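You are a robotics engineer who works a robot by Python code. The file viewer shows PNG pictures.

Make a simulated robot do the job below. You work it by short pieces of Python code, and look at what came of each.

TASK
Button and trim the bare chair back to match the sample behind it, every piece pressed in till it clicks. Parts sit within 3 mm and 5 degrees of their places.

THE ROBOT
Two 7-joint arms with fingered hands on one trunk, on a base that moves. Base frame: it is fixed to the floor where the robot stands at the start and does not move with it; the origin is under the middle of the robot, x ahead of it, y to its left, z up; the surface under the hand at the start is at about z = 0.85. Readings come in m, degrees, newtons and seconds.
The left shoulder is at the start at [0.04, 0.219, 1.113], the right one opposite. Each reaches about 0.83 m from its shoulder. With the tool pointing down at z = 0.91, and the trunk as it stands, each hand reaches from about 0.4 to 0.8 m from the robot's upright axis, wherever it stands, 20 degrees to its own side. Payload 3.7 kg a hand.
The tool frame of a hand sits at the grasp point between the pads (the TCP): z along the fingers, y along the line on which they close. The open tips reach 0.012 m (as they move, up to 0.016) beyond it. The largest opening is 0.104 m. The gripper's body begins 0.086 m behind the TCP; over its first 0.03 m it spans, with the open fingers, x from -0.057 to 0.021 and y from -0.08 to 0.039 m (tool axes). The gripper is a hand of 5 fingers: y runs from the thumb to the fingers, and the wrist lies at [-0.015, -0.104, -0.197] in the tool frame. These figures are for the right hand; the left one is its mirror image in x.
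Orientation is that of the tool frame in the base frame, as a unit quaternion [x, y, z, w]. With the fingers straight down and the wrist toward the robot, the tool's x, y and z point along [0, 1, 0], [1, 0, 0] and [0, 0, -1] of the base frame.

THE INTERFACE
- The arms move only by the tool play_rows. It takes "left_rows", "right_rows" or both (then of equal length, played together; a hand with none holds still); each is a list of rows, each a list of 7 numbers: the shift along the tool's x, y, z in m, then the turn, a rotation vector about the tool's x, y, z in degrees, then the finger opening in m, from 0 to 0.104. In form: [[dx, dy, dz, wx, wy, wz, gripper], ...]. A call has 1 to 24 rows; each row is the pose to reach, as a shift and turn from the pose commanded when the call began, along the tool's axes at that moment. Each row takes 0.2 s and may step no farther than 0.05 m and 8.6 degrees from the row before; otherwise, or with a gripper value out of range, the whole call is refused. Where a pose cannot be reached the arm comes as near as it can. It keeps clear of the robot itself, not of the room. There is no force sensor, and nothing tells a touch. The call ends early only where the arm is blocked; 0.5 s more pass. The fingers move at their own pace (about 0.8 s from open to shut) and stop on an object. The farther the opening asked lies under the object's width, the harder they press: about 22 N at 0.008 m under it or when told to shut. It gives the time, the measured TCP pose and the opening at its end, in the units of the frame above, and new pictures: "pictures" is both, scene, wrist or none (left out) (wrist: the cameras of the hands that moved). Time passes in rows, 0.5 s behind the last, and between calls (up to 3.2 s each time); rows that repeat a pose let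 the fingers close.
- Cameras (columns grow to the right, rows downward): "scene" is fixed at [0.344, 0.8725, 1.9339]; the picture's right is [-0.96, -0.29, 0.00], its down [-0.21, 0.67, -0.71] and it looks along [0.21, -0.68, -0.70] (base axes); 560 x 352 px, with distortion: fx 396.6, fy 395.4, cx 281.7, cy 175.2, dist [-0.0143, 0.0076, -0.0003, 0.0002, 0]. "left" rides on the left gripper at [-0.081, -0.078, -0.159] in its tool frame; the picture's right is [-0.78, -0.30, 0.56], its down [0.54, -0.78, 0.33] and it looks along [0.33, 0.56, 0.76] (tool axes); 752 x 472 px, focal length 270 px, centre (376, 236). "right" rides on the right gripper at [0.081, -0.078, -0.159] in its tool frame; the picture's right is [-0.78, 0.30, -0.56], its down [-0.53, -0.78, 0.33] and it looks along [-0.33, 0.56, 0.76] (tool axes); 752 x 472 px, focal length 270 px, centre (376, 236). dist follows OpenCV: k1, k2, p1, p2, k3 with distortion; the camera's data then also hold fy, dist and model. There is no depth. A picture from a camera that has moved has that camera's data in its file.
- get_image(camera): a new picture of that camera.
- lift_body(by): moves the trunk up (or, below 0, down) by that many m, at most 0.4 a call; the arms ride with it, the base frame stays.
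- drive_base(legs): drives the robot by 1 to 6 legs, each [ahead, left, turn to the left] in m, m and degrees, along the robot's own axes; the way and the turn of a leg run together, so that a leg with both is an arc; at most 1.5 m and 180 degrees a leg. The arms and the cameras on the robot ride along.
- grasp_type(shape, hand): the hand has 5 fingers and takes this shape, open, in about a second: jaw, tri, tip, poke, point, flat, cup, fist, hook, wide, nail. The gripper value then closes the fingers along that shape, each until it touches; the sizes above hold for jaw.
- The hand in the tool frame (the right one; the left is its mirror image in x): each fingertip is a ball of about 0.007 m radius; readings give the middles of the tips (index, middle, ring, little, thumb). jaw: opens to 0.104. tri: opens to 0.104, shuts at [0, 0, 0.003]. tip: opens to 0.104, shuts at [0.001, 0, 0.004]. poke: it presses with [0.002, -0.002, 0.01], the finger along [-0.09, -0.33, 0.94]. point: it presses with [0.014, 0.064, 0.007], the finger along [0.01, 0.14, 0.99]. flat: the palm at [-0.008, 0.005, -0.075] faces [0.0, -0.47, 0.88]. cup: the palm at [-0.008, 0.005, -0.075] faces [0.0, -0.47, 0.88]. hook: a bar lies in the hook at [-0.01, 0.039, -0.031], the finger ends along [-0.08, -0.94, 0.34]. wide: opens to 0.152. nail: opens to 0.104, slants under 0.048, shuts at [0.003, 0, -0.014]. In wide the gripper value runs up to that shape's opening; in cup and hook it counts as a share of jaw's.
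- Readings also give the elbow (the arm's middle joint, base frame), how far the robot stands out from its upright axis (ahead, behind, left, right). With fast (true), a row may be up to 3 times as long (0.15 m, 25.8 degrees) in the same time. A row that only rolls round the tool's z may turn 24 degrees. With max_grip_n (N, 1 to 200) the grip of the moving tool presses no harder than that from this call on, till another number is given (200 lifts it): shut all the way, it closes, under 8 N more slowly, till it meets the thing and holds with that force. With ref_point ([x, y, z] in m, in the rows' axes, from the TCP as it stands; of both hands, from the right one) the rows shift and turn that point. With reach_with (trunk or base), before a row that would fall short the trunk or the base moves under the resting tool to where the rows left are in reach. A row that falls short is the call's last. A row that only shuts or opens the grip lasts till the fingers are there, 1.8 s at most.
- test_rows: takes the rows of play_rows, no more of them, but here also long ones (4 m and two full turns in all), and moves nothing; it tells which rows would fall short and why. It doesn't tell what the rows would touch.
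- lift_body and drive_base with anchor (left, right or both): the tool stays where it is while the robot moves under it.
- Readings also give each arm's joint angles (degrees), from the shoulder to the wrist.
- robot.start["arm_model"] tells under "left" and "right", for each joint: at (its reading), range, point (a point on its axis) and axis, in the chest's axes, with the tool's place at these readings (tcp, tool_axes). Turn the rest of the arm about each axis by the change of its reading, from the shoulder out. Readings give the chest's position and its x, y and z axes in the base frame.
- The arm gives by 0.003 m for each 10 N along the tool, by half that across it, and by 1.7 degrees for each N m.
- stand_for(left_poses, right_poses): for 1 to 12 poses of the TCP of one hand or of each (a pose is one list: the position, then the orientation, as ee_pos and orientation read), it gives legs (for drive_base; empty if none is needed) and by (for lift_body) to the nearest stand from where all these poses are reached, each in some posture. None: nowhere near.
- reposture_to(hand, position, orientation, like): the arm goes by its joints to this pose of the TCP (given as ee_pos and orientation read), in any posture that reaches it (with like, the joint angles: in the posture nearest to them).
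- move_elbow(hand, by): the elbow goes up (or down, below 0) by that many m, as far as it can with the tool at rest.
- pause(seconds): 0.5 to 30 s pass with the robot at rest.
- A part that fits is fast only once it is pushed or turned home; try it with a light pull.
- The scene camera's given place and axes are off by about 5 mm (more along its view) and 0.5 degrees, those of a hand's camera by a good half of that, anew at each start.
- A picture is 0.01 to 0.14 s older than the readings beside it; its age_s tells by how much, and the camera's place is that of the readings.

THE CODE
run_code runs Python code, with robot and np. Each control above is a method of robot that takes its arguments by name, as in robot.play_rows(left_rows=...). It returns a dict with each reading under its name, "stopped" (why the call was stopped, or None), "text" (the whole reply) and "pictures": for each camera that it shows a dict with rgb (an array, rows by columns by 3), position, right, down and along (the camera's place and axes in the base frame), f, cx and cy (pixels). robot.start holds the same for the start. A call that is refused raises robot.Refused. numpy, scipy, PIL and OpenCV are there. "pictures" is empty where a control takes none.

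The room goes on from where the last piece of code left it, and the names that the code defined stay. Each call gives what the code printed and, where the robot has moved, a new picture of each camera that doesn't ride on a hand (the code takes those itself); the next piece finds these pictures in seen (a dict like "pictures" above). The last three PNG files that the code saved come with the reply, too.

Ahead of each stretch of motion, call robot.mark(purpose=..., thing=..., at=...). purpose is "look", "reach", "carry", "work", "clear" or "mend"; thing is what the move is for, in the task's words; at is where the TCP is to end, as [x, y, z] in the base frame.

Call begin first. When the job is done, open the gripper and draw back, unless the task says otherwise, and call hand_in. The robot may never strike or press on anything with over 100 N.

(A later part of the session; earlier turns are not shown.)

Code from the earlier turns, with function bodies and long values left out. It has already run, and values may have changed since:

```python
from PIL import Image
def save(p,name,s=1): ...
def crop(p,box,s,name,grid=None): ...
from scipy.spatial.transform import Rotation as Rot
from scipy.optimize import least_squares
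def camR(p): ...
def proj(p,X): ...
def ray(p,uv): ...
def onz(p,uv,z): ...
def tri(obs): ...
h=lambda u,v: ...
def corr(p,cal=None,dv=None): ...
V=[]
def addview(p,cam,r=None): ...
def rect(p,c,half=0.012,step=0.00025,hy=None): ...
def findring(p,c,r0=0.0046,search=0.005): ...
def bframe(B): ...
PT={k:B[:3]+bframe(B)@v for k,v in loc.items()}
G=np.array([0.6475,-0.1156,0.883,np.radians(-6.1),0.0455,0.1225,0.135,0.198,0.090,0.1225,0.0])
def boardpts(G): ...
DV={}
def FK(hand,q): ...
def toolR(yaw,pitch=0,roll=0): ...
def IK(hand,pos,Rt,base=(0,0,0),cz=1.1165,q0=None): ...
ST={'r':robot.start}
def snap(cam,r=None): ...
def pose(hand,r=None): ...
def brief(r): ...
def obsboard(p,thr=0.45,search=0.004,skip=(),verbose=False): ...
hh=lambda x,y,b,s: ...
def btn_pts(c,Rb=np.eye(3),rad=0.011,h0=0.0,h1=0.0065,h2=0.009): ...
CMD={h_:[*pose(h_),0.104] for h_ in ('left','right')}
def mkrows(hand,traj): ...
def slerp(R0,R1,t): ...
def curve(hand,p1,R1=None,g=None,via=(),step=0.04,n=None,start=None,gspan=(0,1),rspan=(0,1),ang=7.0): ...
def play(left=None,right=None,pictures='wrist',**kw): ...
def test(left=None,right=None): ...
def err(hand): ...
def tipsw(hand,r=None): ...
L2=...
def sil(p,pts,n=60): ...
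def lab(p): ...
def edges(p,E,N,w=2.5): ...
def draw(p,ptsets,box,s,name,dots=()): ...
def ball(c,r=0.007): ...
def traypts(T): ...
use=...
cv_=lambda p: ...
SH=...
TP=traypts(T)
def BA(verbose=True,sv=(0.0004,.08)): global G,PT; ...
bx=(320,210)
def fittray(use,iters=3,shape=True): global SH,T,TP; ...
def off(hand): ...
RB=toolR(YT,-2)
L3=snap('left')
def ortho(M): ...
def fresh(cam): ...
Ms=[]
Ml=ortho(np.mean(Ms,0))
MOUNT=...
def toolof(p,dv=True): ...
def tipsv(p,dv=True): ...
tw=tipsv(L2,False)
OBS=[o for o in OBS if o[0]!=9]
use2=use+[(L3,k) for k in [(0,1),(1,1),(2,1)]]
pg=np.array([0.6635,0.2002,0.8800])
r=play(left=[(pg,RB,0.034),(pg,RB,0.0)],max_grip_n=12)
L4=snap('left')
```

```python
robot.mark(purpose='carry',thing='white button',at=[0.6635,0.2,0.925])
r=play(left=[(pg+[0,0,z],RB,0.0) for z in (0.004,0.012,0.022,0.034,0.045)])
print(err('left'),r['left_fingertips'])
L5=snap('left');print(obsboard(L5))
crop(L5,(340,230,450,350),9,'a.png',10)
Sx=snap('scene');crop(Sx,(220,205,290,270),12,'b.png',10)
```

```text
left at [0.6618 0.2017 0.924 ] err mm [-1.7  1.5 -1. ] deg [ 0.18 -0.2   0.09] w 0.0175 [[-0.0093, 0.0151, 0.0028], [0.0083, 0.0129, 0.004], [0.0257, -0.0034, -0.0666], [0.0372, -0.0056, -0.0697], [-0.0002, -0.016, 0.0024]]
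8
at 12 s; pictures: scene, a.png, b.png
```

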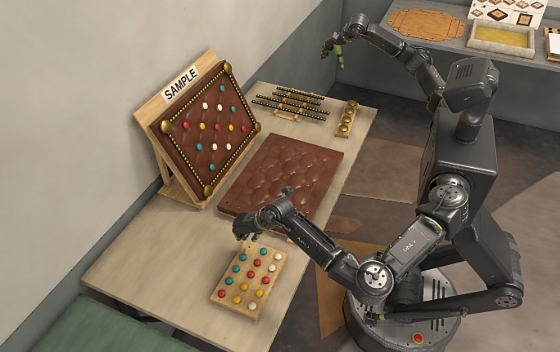

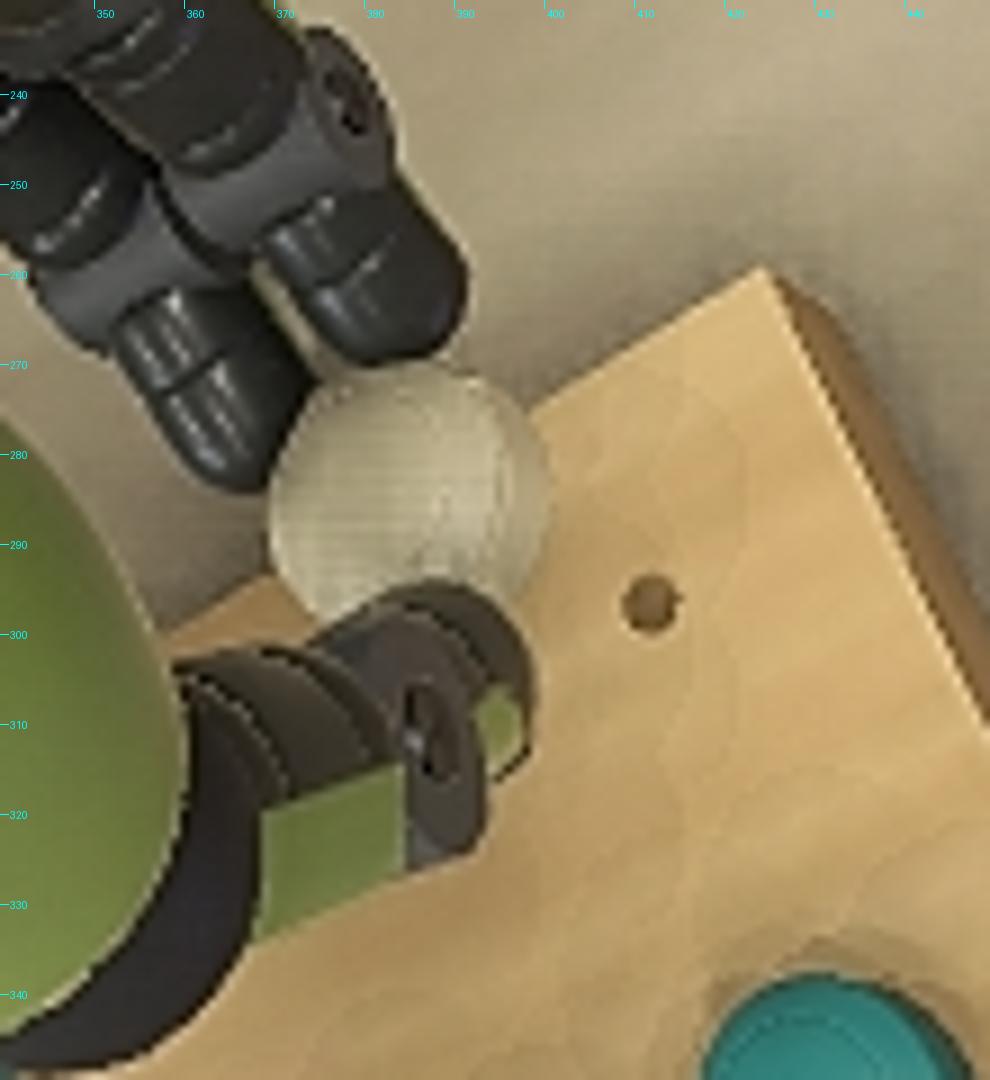

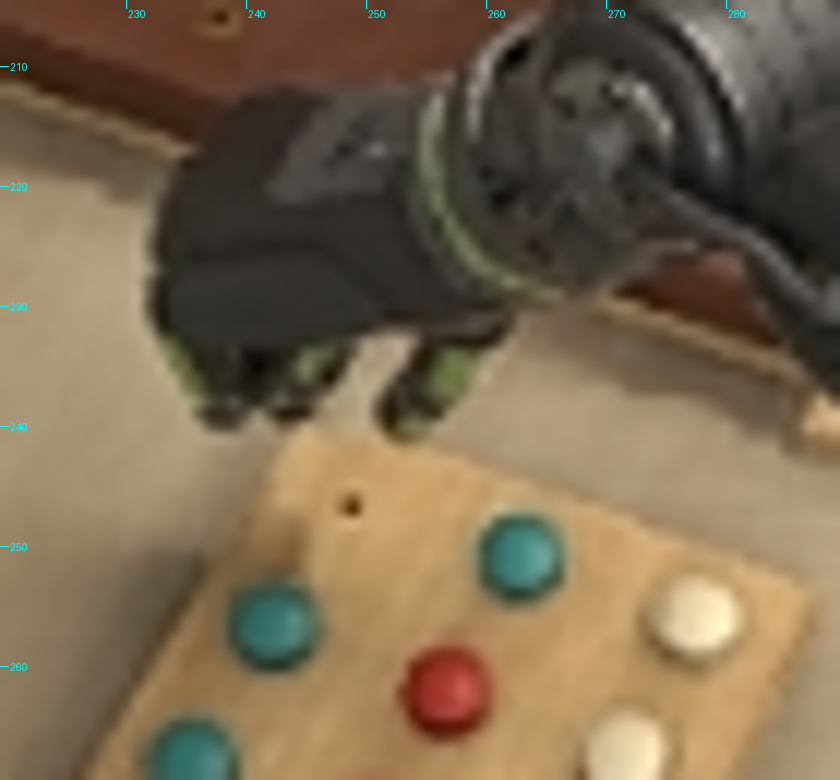

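```python
tg=PT['b30']+[0,0,0.040]
robot.mark(purpose='carry',thing='white button',at=list(map(float,tg)))
r=play(left=curve('left',tg,RB,via=[CMD['left'][0]+[0,-0.03,0.04],tg+[0,0.03,0.04]]))
print(err('left'),r['left_fingertips'],r['left_joint angles'])
L6=snap('left');print(obsboard(L6,verbose=True,skip=['b30']));BA(sv=(0.0008,0.1));print(toolof(L6)[0],CMD['left'][0])
crop(L6,(350,245,430,325),13,'a.png',10);crop(L4,(350,245,430,325),13,'b.png',10);save(L6,'l.png',2)
```

```text
left at [ 0.6028 -0.0491  0.9299] err mm [-0.8  1.1 -0.4] deg [ 0.18 -0.2   0.09] w 0.0186 [[-0.0089, 0.0161, 0.0038], [0.0091, 0.0131, 0.0041], [0.0257, -0.0034, -0.0666], [0.0372, -0.0056, -0.0697], [-0.0016, -0.0152, 0.0019]] [77.2, 36.4, -72.4, 110.4, 48.3, -85.0, 62.7]
b00 [0.2 4.6] 0.04
b01 [-0.2 -0.2] 0.64
b02 [0.  0.2] 0.72
b10 [-0.2 -0. ] 0.68
b11 [ 0.2 -0. ] 0.73
b20 [3.6 4.6] 0.07
b21 [ 0.2 -0. ] 0.75
b22 [ 0.2 -0. ] 0.76
b31 [ 0. -0.] 0.78
b40 [ 0.2 -0.2] 0.74
b41 [ 0.2 -0.2] 0.78
b42 [ 0.2 -0.2] 0.79
sL_n [ 0.2 -0.4] 0.76
sN_l [ 0.2 -0.2] 0.8
cFL [4.6 1. ] 0.19
sL_f [-1.6  4.6] 0.17
sF_l [-2.  1.] 0.18
sF_r [0.  0.2] 0.73
13
G [ 0.6418 -0.1149  0.89  ] -6.470069963030759 [0.0451 0.12   0.1351 0.195  0.0901 0.12   0.    ] sd [1.2651 0.8769 1.6433]
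left [ 0.7575 -0.1478 -2.8544] [-0.2576  0.3114  0.3138] sd [0.4558 0.5301 2.0523]
right [ 1.0565 -3.8266  3.779 ] [-0.2689 -0.0569  0.0712] sd [1.4677 1.0931 1.76  ]
scene [-0.2305  1.6732  1.1523] [-0.2806 -0.1861 -0.2811] sd [4.5836 4.265  3.8074]
{1: 0.09, 2: 0.1, 0: 0.21, 3: 0.1, 4: 0.13, 6: 0.09, 8: 0.06, 11: 0.15, 13: 0.12}
[ 0.6023 -0.0508  0.9295] [ 0.6036 -0.0502  0.9303]
at 14 s; pictures: scene, a.png, b.png, l.png
```

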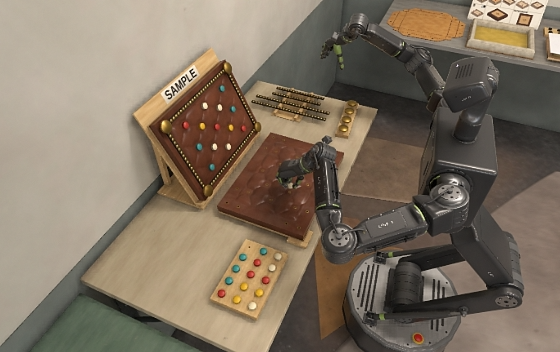

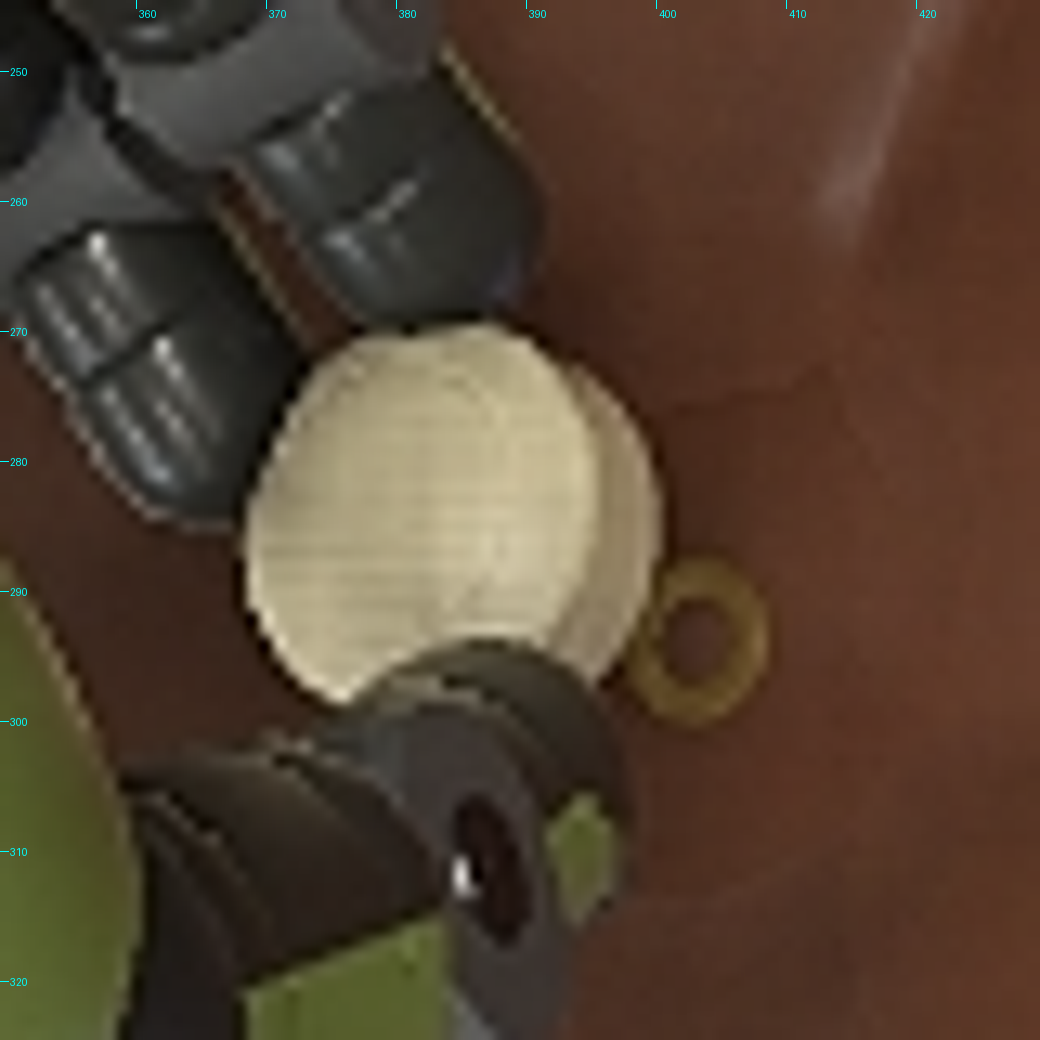

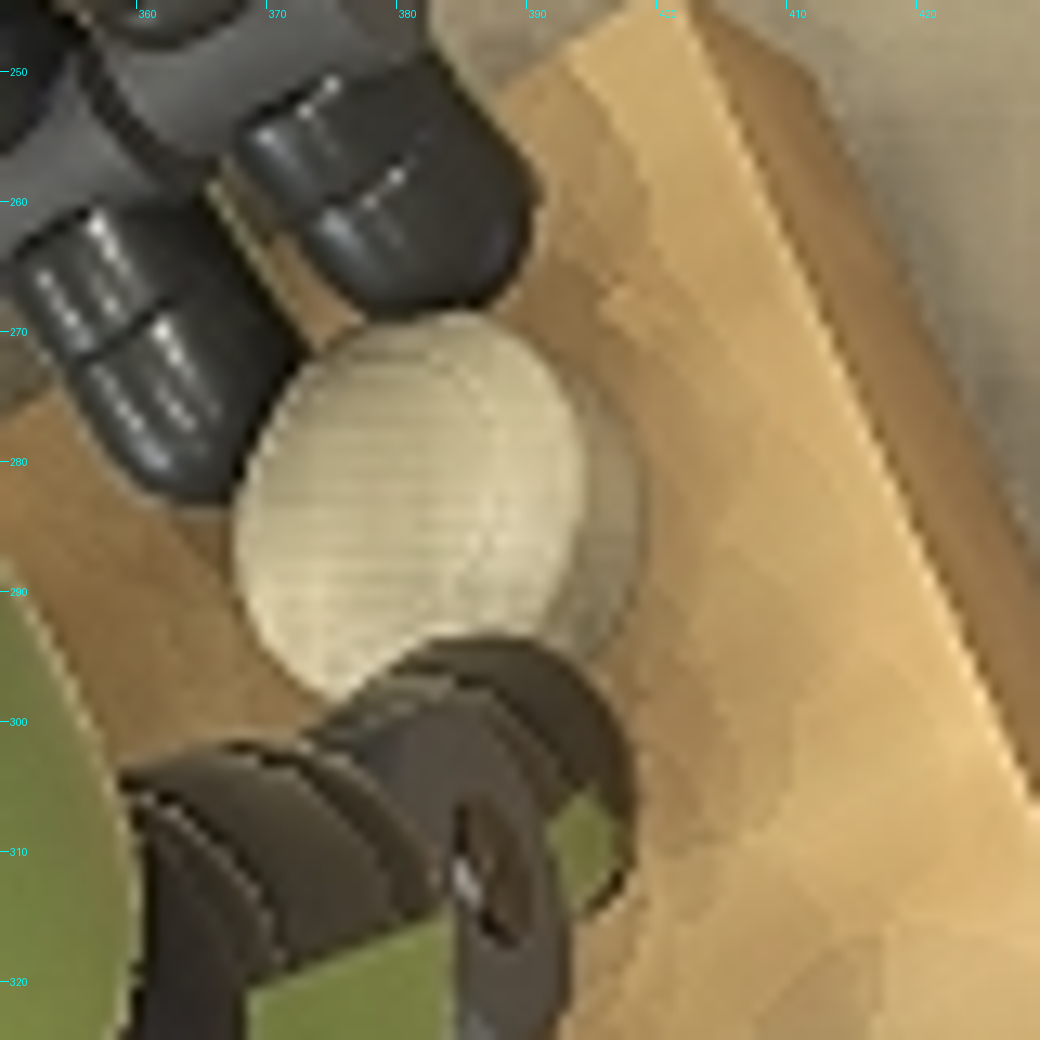

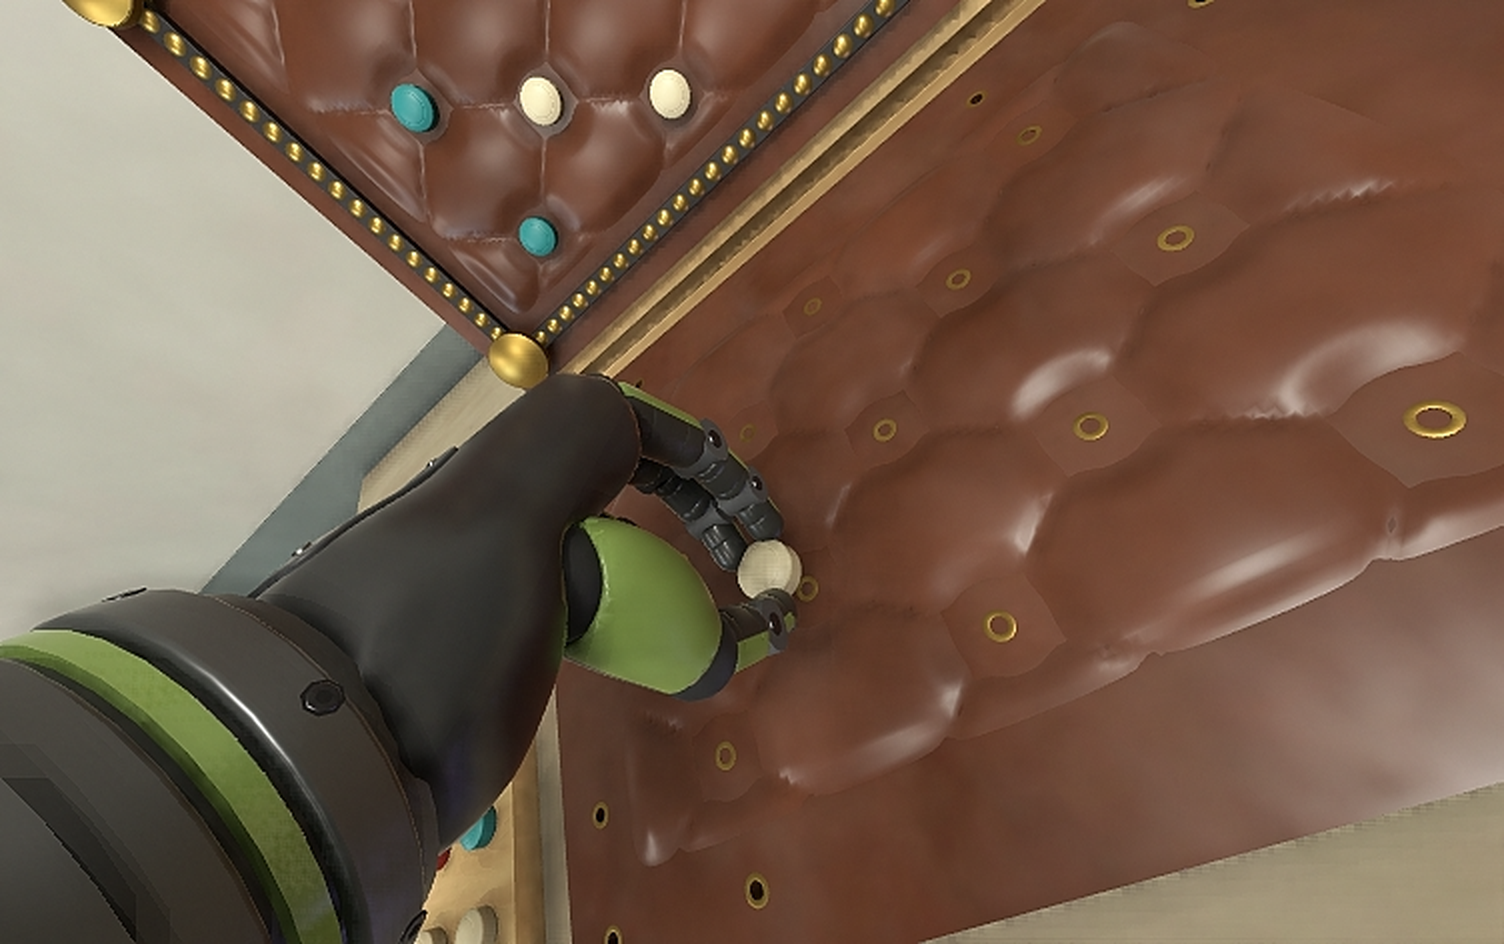

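```python
def locate(p,thr=0.55,skip=(),search=0.005,verbose=False):
    """pose of this view from the eyelets it sees"""
    q=corr(p);ob=[]
    for k in boardpts(G):
        if k in skip or k in DONE or (PT[k]-q['position'])@q['along']<0.03: continue
        uv=proj(q,PT[k])[0]
        if not(12<uv[0]<740 and 12<uv[1]<460): continue
        X,s,im=findring(q,PT[k],search=search)
        if s>thr and np.abs(X-PT[k]).max()<search-0.0003: ob.append((k,proj(q,X)[0]))
    if len(ob)<1: print('no eyelets');return 0
    A=np.array([PT[k] for k,_ in ob]);U=np.array([u for _,u in ob])
    f=lambda d:np.r_[(proj(corr(p,dv=d),A)-U).ravel()/0.2,d/np.r_[[0.001]*3,[np.radians(.1)]*3]]
    s=least_squares(f,np.zeros(6),x_scale=0.001,loss='soft_l1',f_scale=2.5);DV[p['id']]=s.x;p['ob']=ob
    if verbose: print('locate',len(ob),'rms',np.sqrt((s.fun[:-6]**2).mean()).round(2)*0.2,(s.x[:3]*1000).round(1))
    return len(ob)
DONE=set()
def fitbtn(p,c0,sig,tilt=True,iters=4,mask=None,w0=3,name=None):
    q=cv_(p);x=np.r_[c0,0,0]
    mk=lambda x:btn_pts(x[:3],Rot.from_rotvec([x[3],x[4],0]).as_matrix(),rad=SH[0],h1=SH[1],h2=SH[2])
    for it in range(iters):
        E,N=sil(q,mk(x),48);e,g=edges(q,E,N,w0 if it<2 else 1.2);w=np.minimum(g/10,1)
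        if mask is not None: w=w*mask(N)
        f=lambda x:np.r_[((sil(q,mk(x),48)[0]-e)*N).sum(1)*w/0.5,(x[:3]-c0)/sig,x[3:]/np.radians(3 if tilt else 0.01)]
        s=least_squares(f,x,x_scale=0.001,loss='soft_l1',f_scale=1);x=s.x
    im=draw(q,[mk(x)],tuple(int(v) for v in np.r_[E.mean(0)-32,E.mean(0)+32]),6,name)
    return x,float(np.sqrt((s.fun[:48]**2).mean())*0.5),im
ang=lambda N:np.degrees(np.arctan2(N[:,1],N[:,0]))%360
heldmask=lambda N:~((ang(N)>35)&(ang(N)<135))
locate(L4,verbose=True);locate(L6,verbose=True,skip=['b30'])
ims=[]
for p in (L4,L6):
    t,Rt=toolof(p)
    for tilt in (False,True):
        x,e,im=fitbtn(p,t+[0,0,-0.0112],np.array([.003,.003,.0005]),tilt,mask=heldmask);ims.append(np.array(im.resize((384,384))))
        print(t,x[:3],(x[:3]-t)*1000,np.degrees(x[3:]),e)
print(PT['b30'],TP[(0,0)]);Image.fromarray(np.hstack(ims)).save('a.png')
```

```text
locate 4 rms 0.052000000000000005 [-0.4 -0.6 -0.5]
locate 13 rms 0.122 [0.2 0.3 0.1]
[0.6628 0.2001 0.8805] [0.6636 0.1991 0.8694] [  0.8247  -0.9734 -11.0988] [ 0.0001 -0.    ] 0.30970979767412277
[0.6628 0.2001 0.8805] [0.6636 0.1993 0.8694] [  0.8042  -0.8294 -11.112 ] [ 2.9177 -0.4152] 0.2517734872309117
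[ 0.6024 -0.0508  0.9295] [ 0.6025 -0.052   0.9181] [  0.1264  -1.136  -11.3566] [-0.  0.] 0.2815820168638677
[ 0.6024 -0.0508  0.9295] [ 0.6025 -0.052   0.9182] [  0.0741  -1.2122 -11.3042] [-0.7685  0.4101] 0.27699641112288376
[ 0.6038 -0.0502  0.8901] [0.6633 0.1998 0.8685]
at 14 s; pictures: a.png
```

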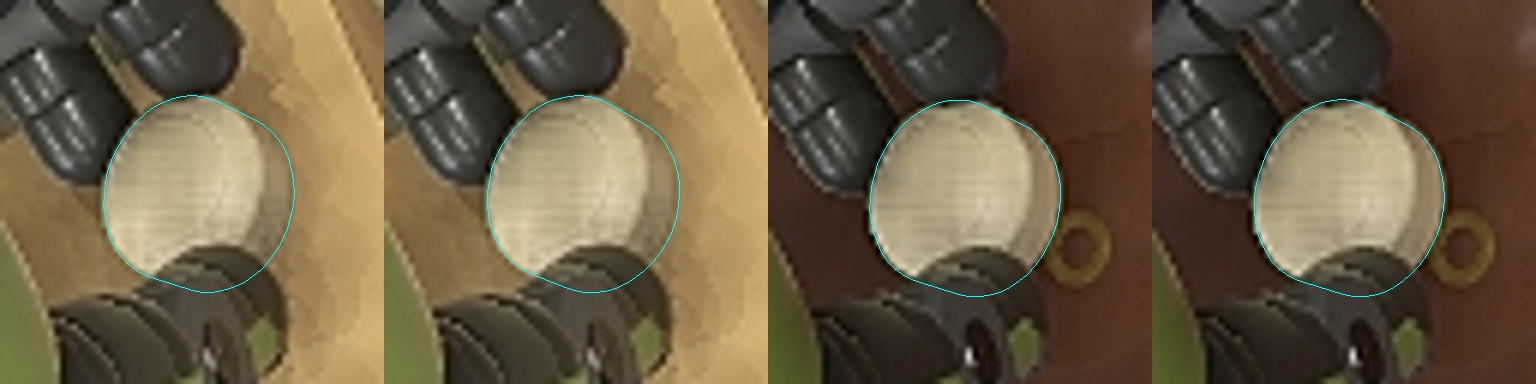

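```python
c=CMD['left'][0]+[0.001,0.0015,0]
robot.mark(purpose='carry',thing='white button',at=[float(c[0]),float(c[1]),0.9085])
r=play(left=[(np.r_[c[:2],z],RB,0.0) for z in (0.925,0.919,0.915,0.9115,0.9085)])
print(err('left'),r['left_fingertips'])
L7=snap('left');locate(L7,verbose=True,skip=['b30']);t,Rt=toolof(L7)
x,e,im=fitbtn(L7,t+[0,0,-0.0118],np.array([.003,.003,.0005]),True,mask=heldmask)
print(t,x[:3],(x[:3]-t)*1000,np.degrees(x[3:]),e,(x[:3]-PT['b30'])*1000)
crop(L7,(350,245,430,325),13,'a.png',10)
```

```text
left at [ 0.6038 -0.0481  0.9075] err mm [-0.8  0.6 -1. ] deg [ 0.18 -0.2   0.09] w 0.0188 [[-0.0089, 0.0161, 0.0038], [0.0091, 0.0131, 0.0041], [0.0257, -0.0034, -0.0666], [0.0372, -0.0056, -0.0697], [-0.0016, -0.0152, 0.0019]]
locate 13 rms 0.098 [ 0.3  0.2 -0.7]
[ 0.6032 -0.0491  0.9074] [ 0.6036 -0.05    0.8956] [  0.328   -0.9211 -11.8612] [0.3245 1.0437] 0.31119628404259864 [-0.2085  0.1597  5.506 ]
at 15 s; pictures: scene, a.png
```

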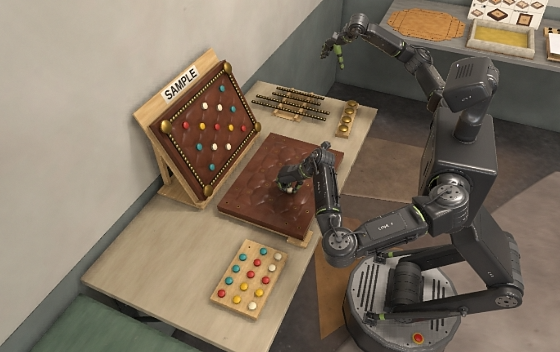

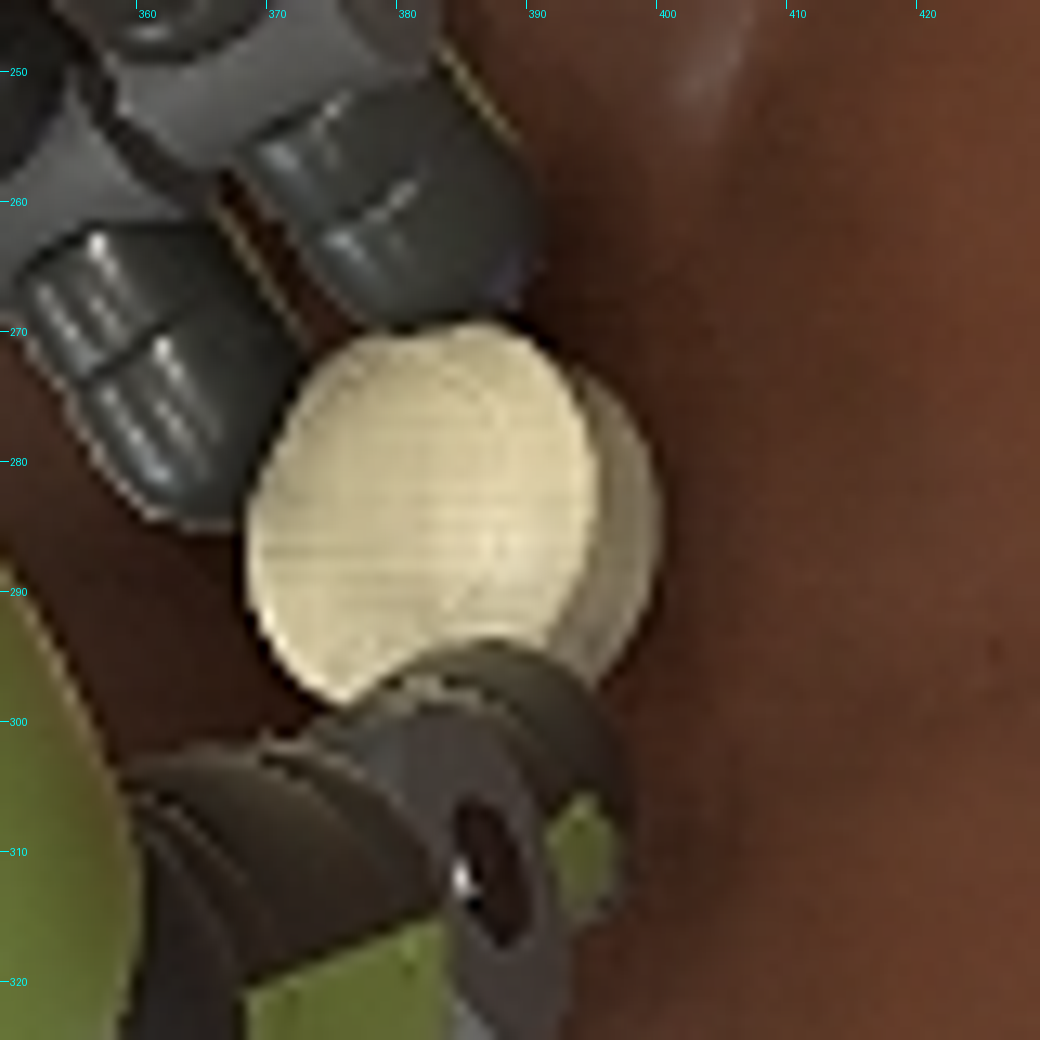

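```python
robot.mark(purpose='work',thing='white button',at=[float(c[0]),float(c[1]),0.9015])
r=play(left=[(np.r_[c[:2],z],RB,0.0) for z in (0.906,0.9035,0.9015)])
print(err('left'),r['left_fingertips'])
def look(k,dz=-0.0118,sz=0.0005):
    p=snap('left');locate(p,verbose=True,skip=[k]);t,Rt=toolof(p)
    x,e,im=fitbtn(p,t+[0,0,dz],np.array([.003,.003,sz]),True,mask=heldmask)
    print('tcp',t,'cmd err',((t-CMD['left'][0])*1000).round(1),'in hand',((x[:3]-t)*1000).round(1),np.degrees(x[3:]).round(1),round(e,2),'to hole',((x[:3]-PT[k])*1000).round(1))
    return p
L8=look('b30');crop(L8,(350,245,430,325),13,'a.png',10)
```

```text
left at [ 0.6037 -0.0485  0.9042] err mm [-0.9  0.2  2.7] deg [ 0.1  -0.28  0.09] w 0.0195 [[-0.0079, 0.0152, 0.0035], [0.0091, 0.0131, 0.0041], [0.0257, -0.0034, -0.0666], [0.0372, -0.0056, -0.0697], [-0.0002, -0.0156, 0.0024]]
locate 13 rms 0.098 [ 0.7  1.  -0.4]
tcp [ 0.6037 -0.0492  0.9039] cmd err [-0.9 -0.4  2.4] in hand [  0.6  -0.6 -11.9] [-0.1  0.6] 0.35 to hole [0.5 0.4 2. ]
at 16 s; pictures: scene, a.png
```

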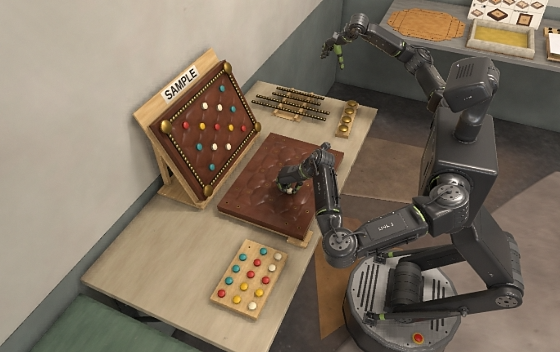

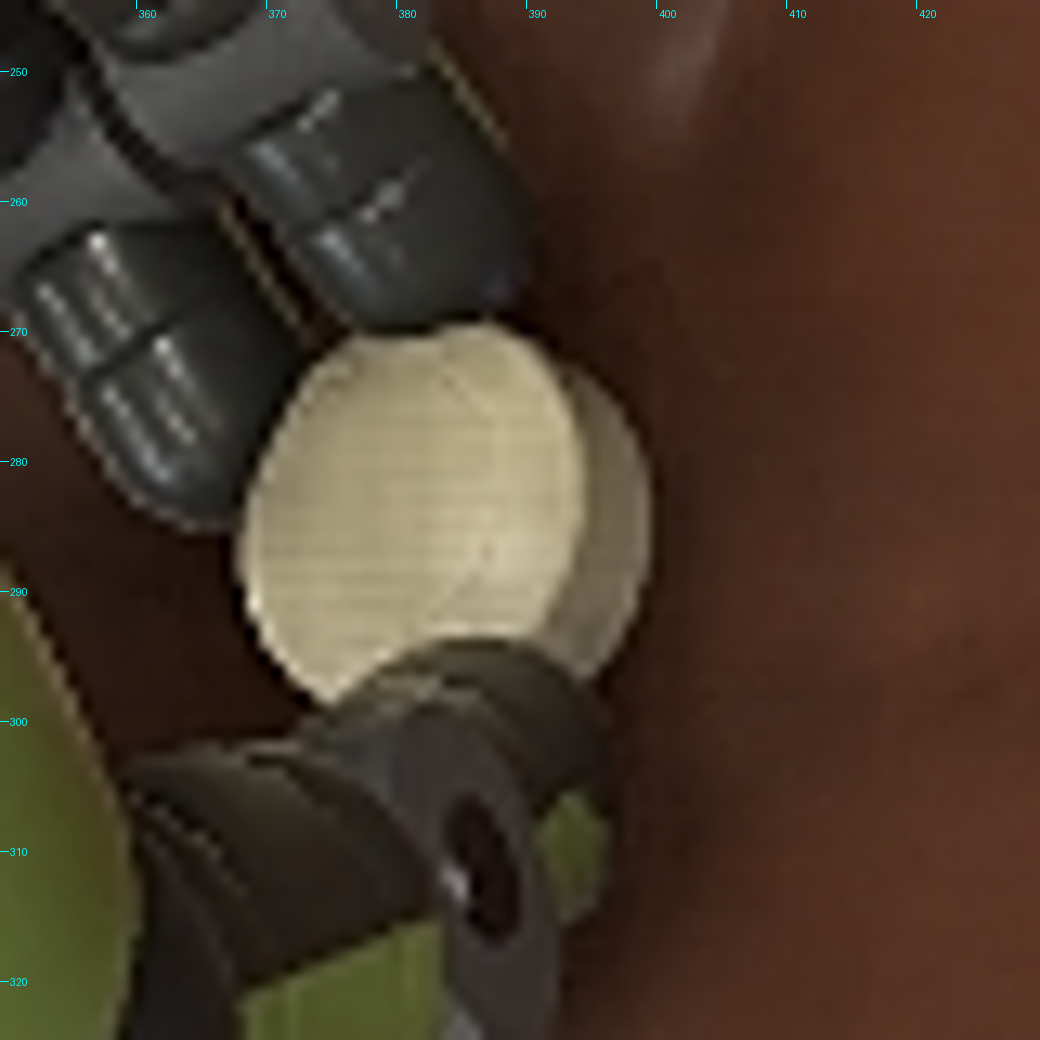

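```python
robot.mark(purpose='work',thing='white button',at=[float(c[0]),float(c[1]),0.902])
r=play(left=[(np.r_[c[:2],z],RB,0.0) for z in (0.8995,0.8975)])
print(err('left'),r['left_fingertips'])
L9=look('b30');crop(L9,(350,245,430,325),13,'a.png',10)
```

```text
left at [ 0.6039 -0.0486  0.9041] err mm [-0.7  0.1  6.6] deg [-0.15 -0.35 -0.07] w 0.0193 [[-0.0079, 0.0152, 0.0035], [0.0091, 0.0131, 0.0041], [0.0257, -0.0034, -0.0666], [0.0372, -0.0056, -0.0697], [-0.0002, -0.0156, 0.0024]]
locate 13 rms 0.11399999999999999 [ 1.1  0.1 -0.3]
tcp [ 0.6038 -0.0492  0.9038] cmd err [-0.8 -0.5  6.3] in hand [  0.6  -0.7 -11.8] [-1.2  0.5] 0.31 to hole [0.7 0.2 1.9]
at 17 s; pictures: scene, a.png
```

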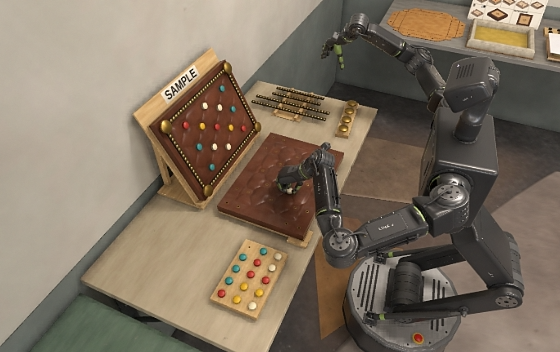

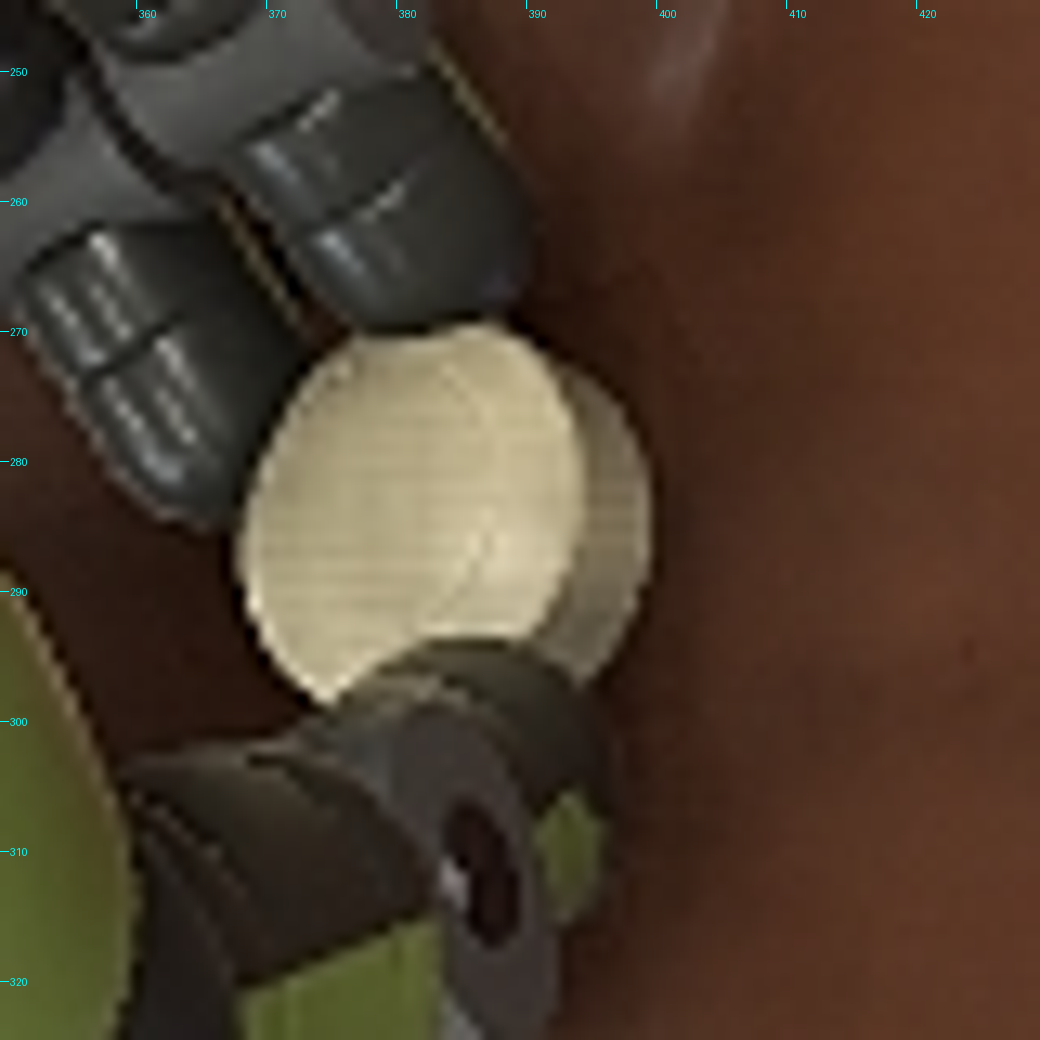

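```python
r=play(left=[(np.r_[c[:2],z],RB,0.0) for z in (0.902,0.905,0.9072)])
print(err('left'),r['left_fingertips'])
L10=look('b30');crop(L10,(350,245,430,325),13,'a.png',10)
```

```text
left at [ 0.6037 -0.0472  0.9047] err mm [-0.9  1.5 -2.5] deg [ 0.18 -0.2   0.18] w 0.0183 [[-0.0092, 0.0152, 0.0027], [0.0091, 0.0131, 0.0041], [0.0257, -0.0034, -0.0666], [0.0372, -0.0056, -0.0697], [-0.0019, -0.0152, 0.0018]]
locate 12 rms 0.11000000000000001 [-0.8 -0.4 -0.4]
tcp [ 0.6031 -0.049   0.9045] cmd err [-1.5 -0.3 -2.7] in hand [  0.6  -1.4 -11.9] [-0.8  0.3] 0.26 to hole [-0.  -0.2  2.6]
at 18 s; pictures: scene, a.png
```

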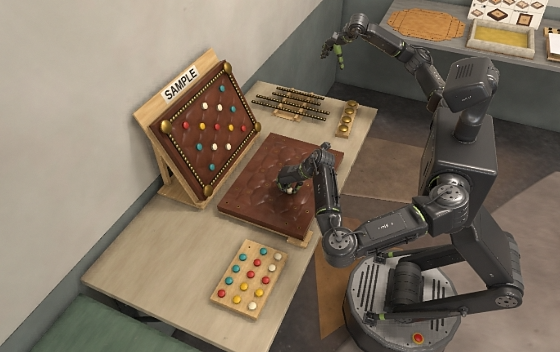

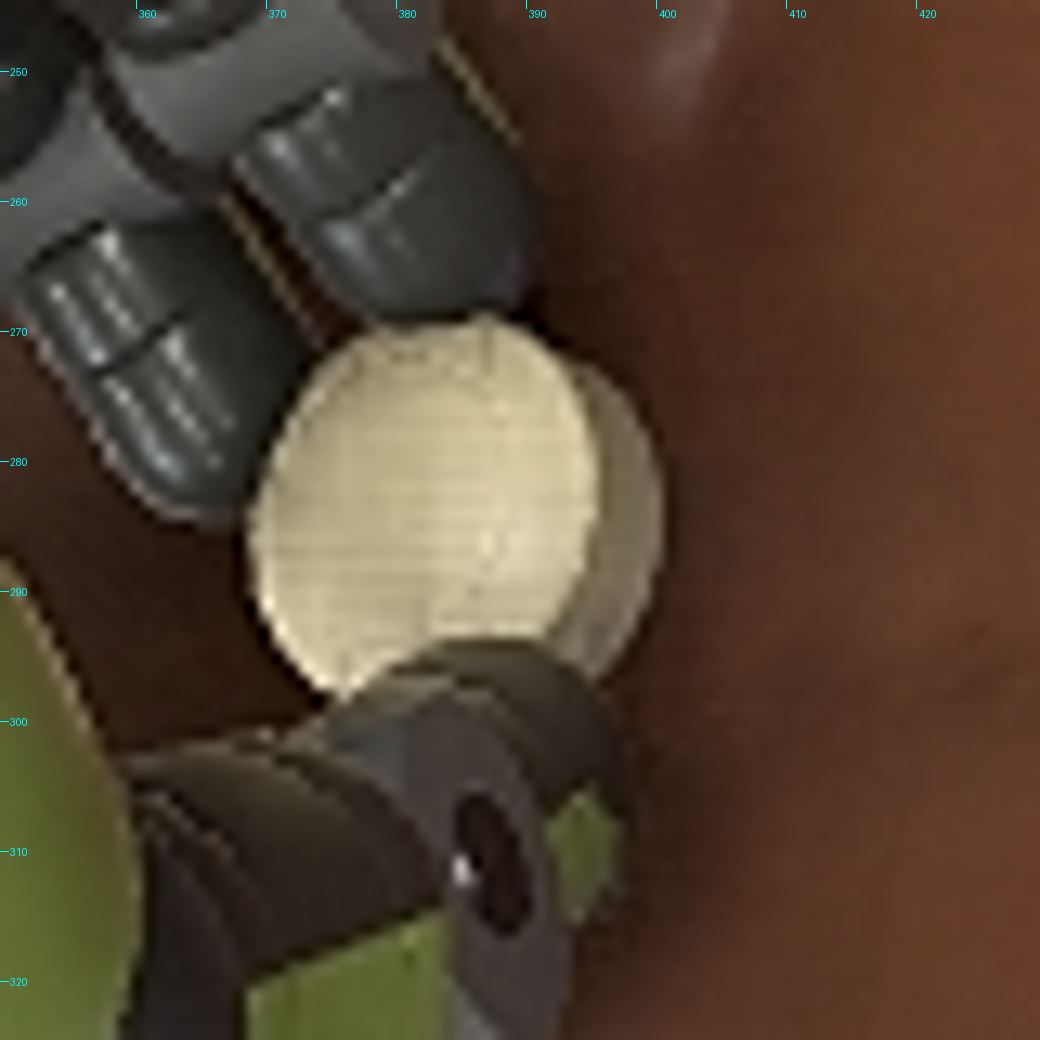

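```python
cb=np.r_[c[:2],0]
robot.mark(purpose='work',thing='white button',at=[float(c[0]),float(c[1]),0.92])
r=play(left=[(cb+[0,0,0.905],RB,0.0),(cb+[0,0,0.905],RB,0.032),(cb+[0,0,0.912],RB,0.032),(cb+[0,0,0.920],RB,0.032)])
def seat(p,k,name=None,mask=None,z0=0.001):
    x,e,im=fitbtn(p,PT[k]+[0,0,z0],np.array([.0002,.0002,.004]),False,mask=mask,name=name)
    return ((x[:3]-PT[k])*1000).round(2),round(e,2)
L11=snap('left');locate(L11,verbose=True,skip=['b30']);print(toolof(L11)[0],seat(L11,'b30','b.png'))
for p in (L8,L9,L10): print(seat(p,'b30',mask=heldmask))
crop(L11,(350,245,430,325),13,'a.png',10)
```

```text
locate 13 rms 0.128 [ 0.8  0.6 -0.7]
[ 0.6031 -0.0498  0.9168] (array([ 0.16, -0.15,  2.76]), 0.18)
(array([0.05, 0.05, 2.77]), 0.36)
(array([ 0.15, -0.05,  2.66]), 0.32)
(array([ 0.08, -0.09,  2.36]), 0.27)
at 20 s; pictures: scene, b.png, a.png
```

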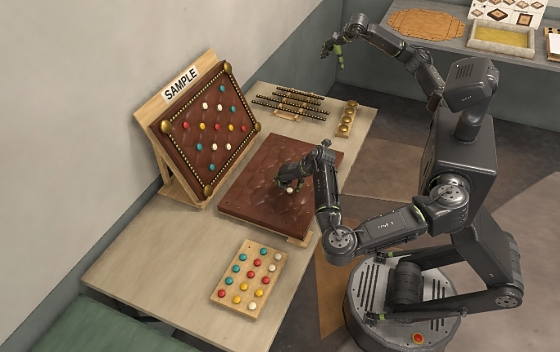

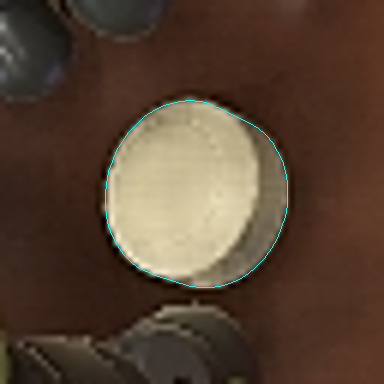

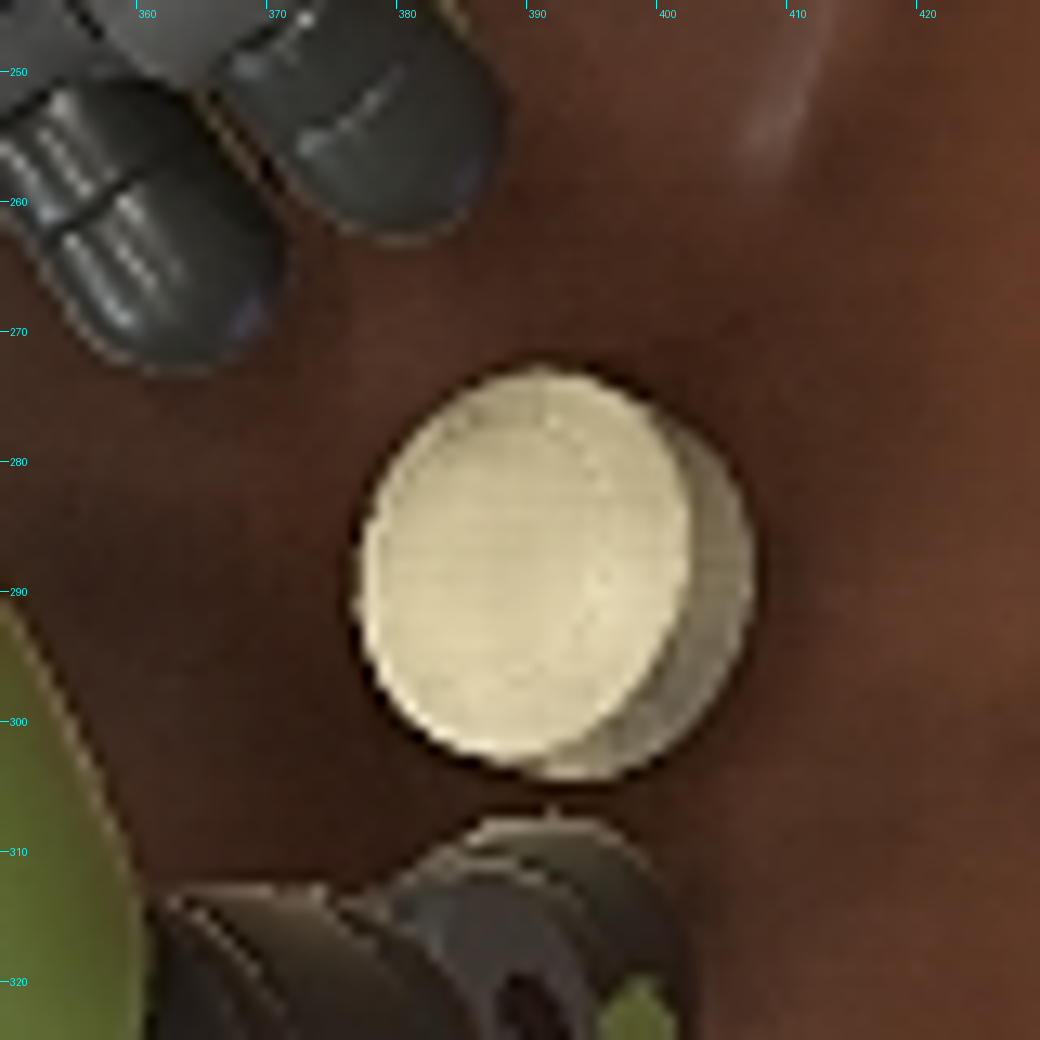

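```python
print(err('left'))
robot.mark(purpose='work',thing='white button',at=[float(c[0]),float(c[1]),0.91])
r=play(left=[(cb+[0,0,0.920],RB,0.0)]+[(cb+[0,0,z],RB,0.0) for z in (0.915,0.911,0.908)])
print(err('left'),r['left_fingertips'])
L12=snap('left');locate(L12,verbose=True,skip=['b30']);print(toolof(L12)[0],CMD['left'][0])
crop(L12,(350,245,430,325),13,'a.png',10)
```

```text
left at [ 0.6032 -0.0494  0.9162] err mm [-1.4 -0.7 -3.8] deg [ 0.18 -0.2   0.18] w 0.0321
left at [ 0.6049 -0.0484  0.9144] err mm [0.3 0.3 6.4] deg [-0.17 -0.67  0.09] w 0.0 [[-0.0088, 0.0021, 0.003], [0.0098, 0.0029, 0.0027], [0.0257, -0.0066, -0.0613], [0.0365, -0.006, -0.0666], [0.0012, -0.0061, 0.0023]]
locate 14 rms 0.126 [0.3 1.  0.4]
[ 0.6039 -0.0499  0.914 ] [ 0.6046 -0.0487  0.908 ]
at 22 s; pictures: scene, a.png
```

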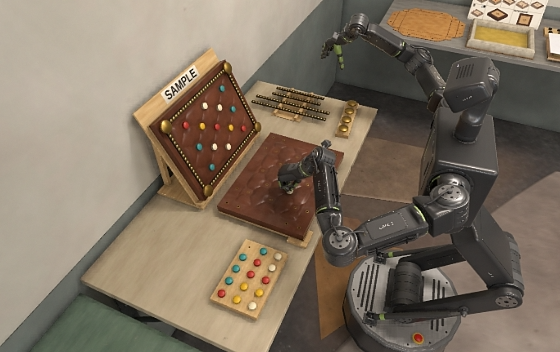

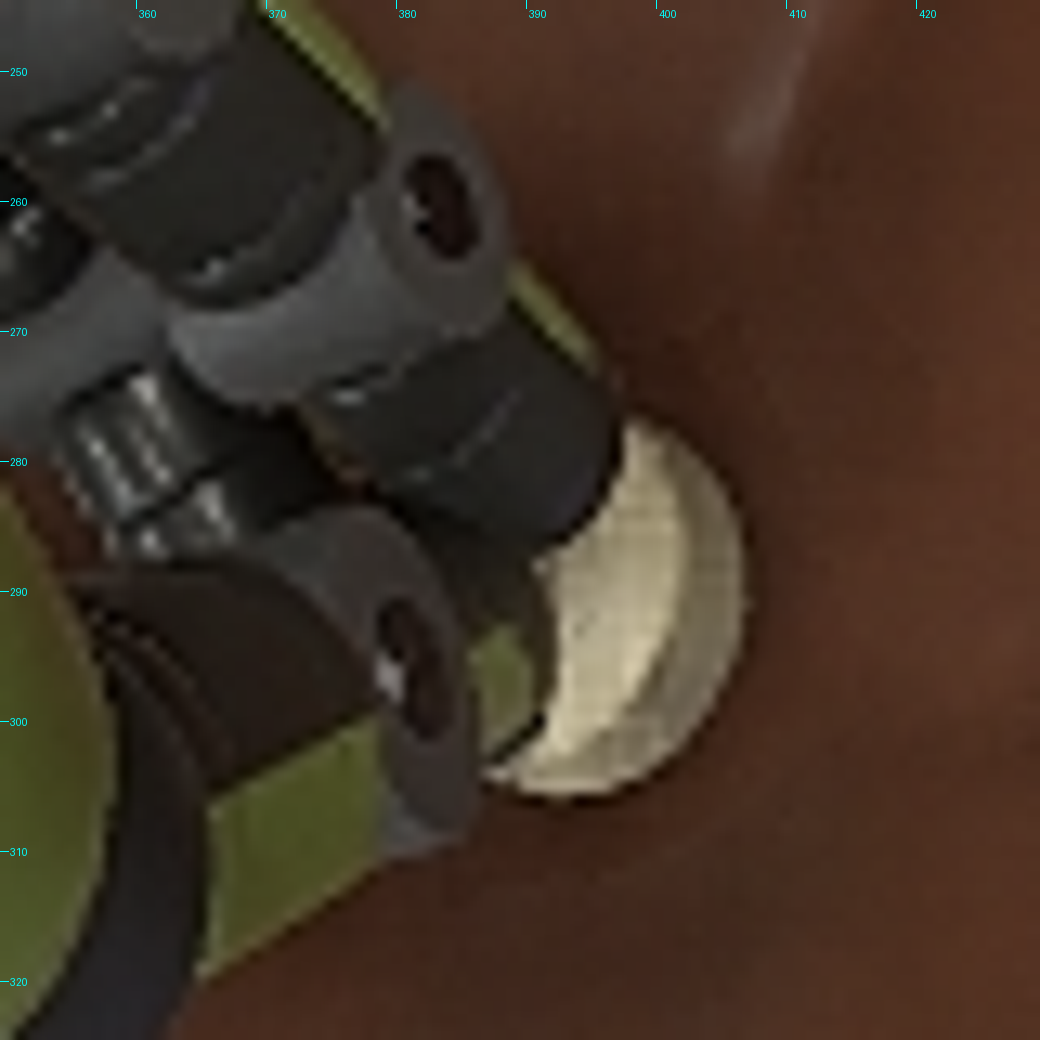

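```python
rimmask=lambda N:(ang(N)<100)|(ang(N)>310)
print(seat(L12,'b30','b.png',mask=rimmask),seat(L11,'b30',mask=rimmask))
crop(L6,(180,20,370,200),7,'a.png',10)
crop(L2,(330,0,500,120),8,'c.png',10)
```

```text
(array([-0.03,  0.03,  1.46]), 0.07) (array([ 0.1 , -0.14,  2.94]), 0.09)
at 22 s; pictures: b.png, a.png, c.png
```

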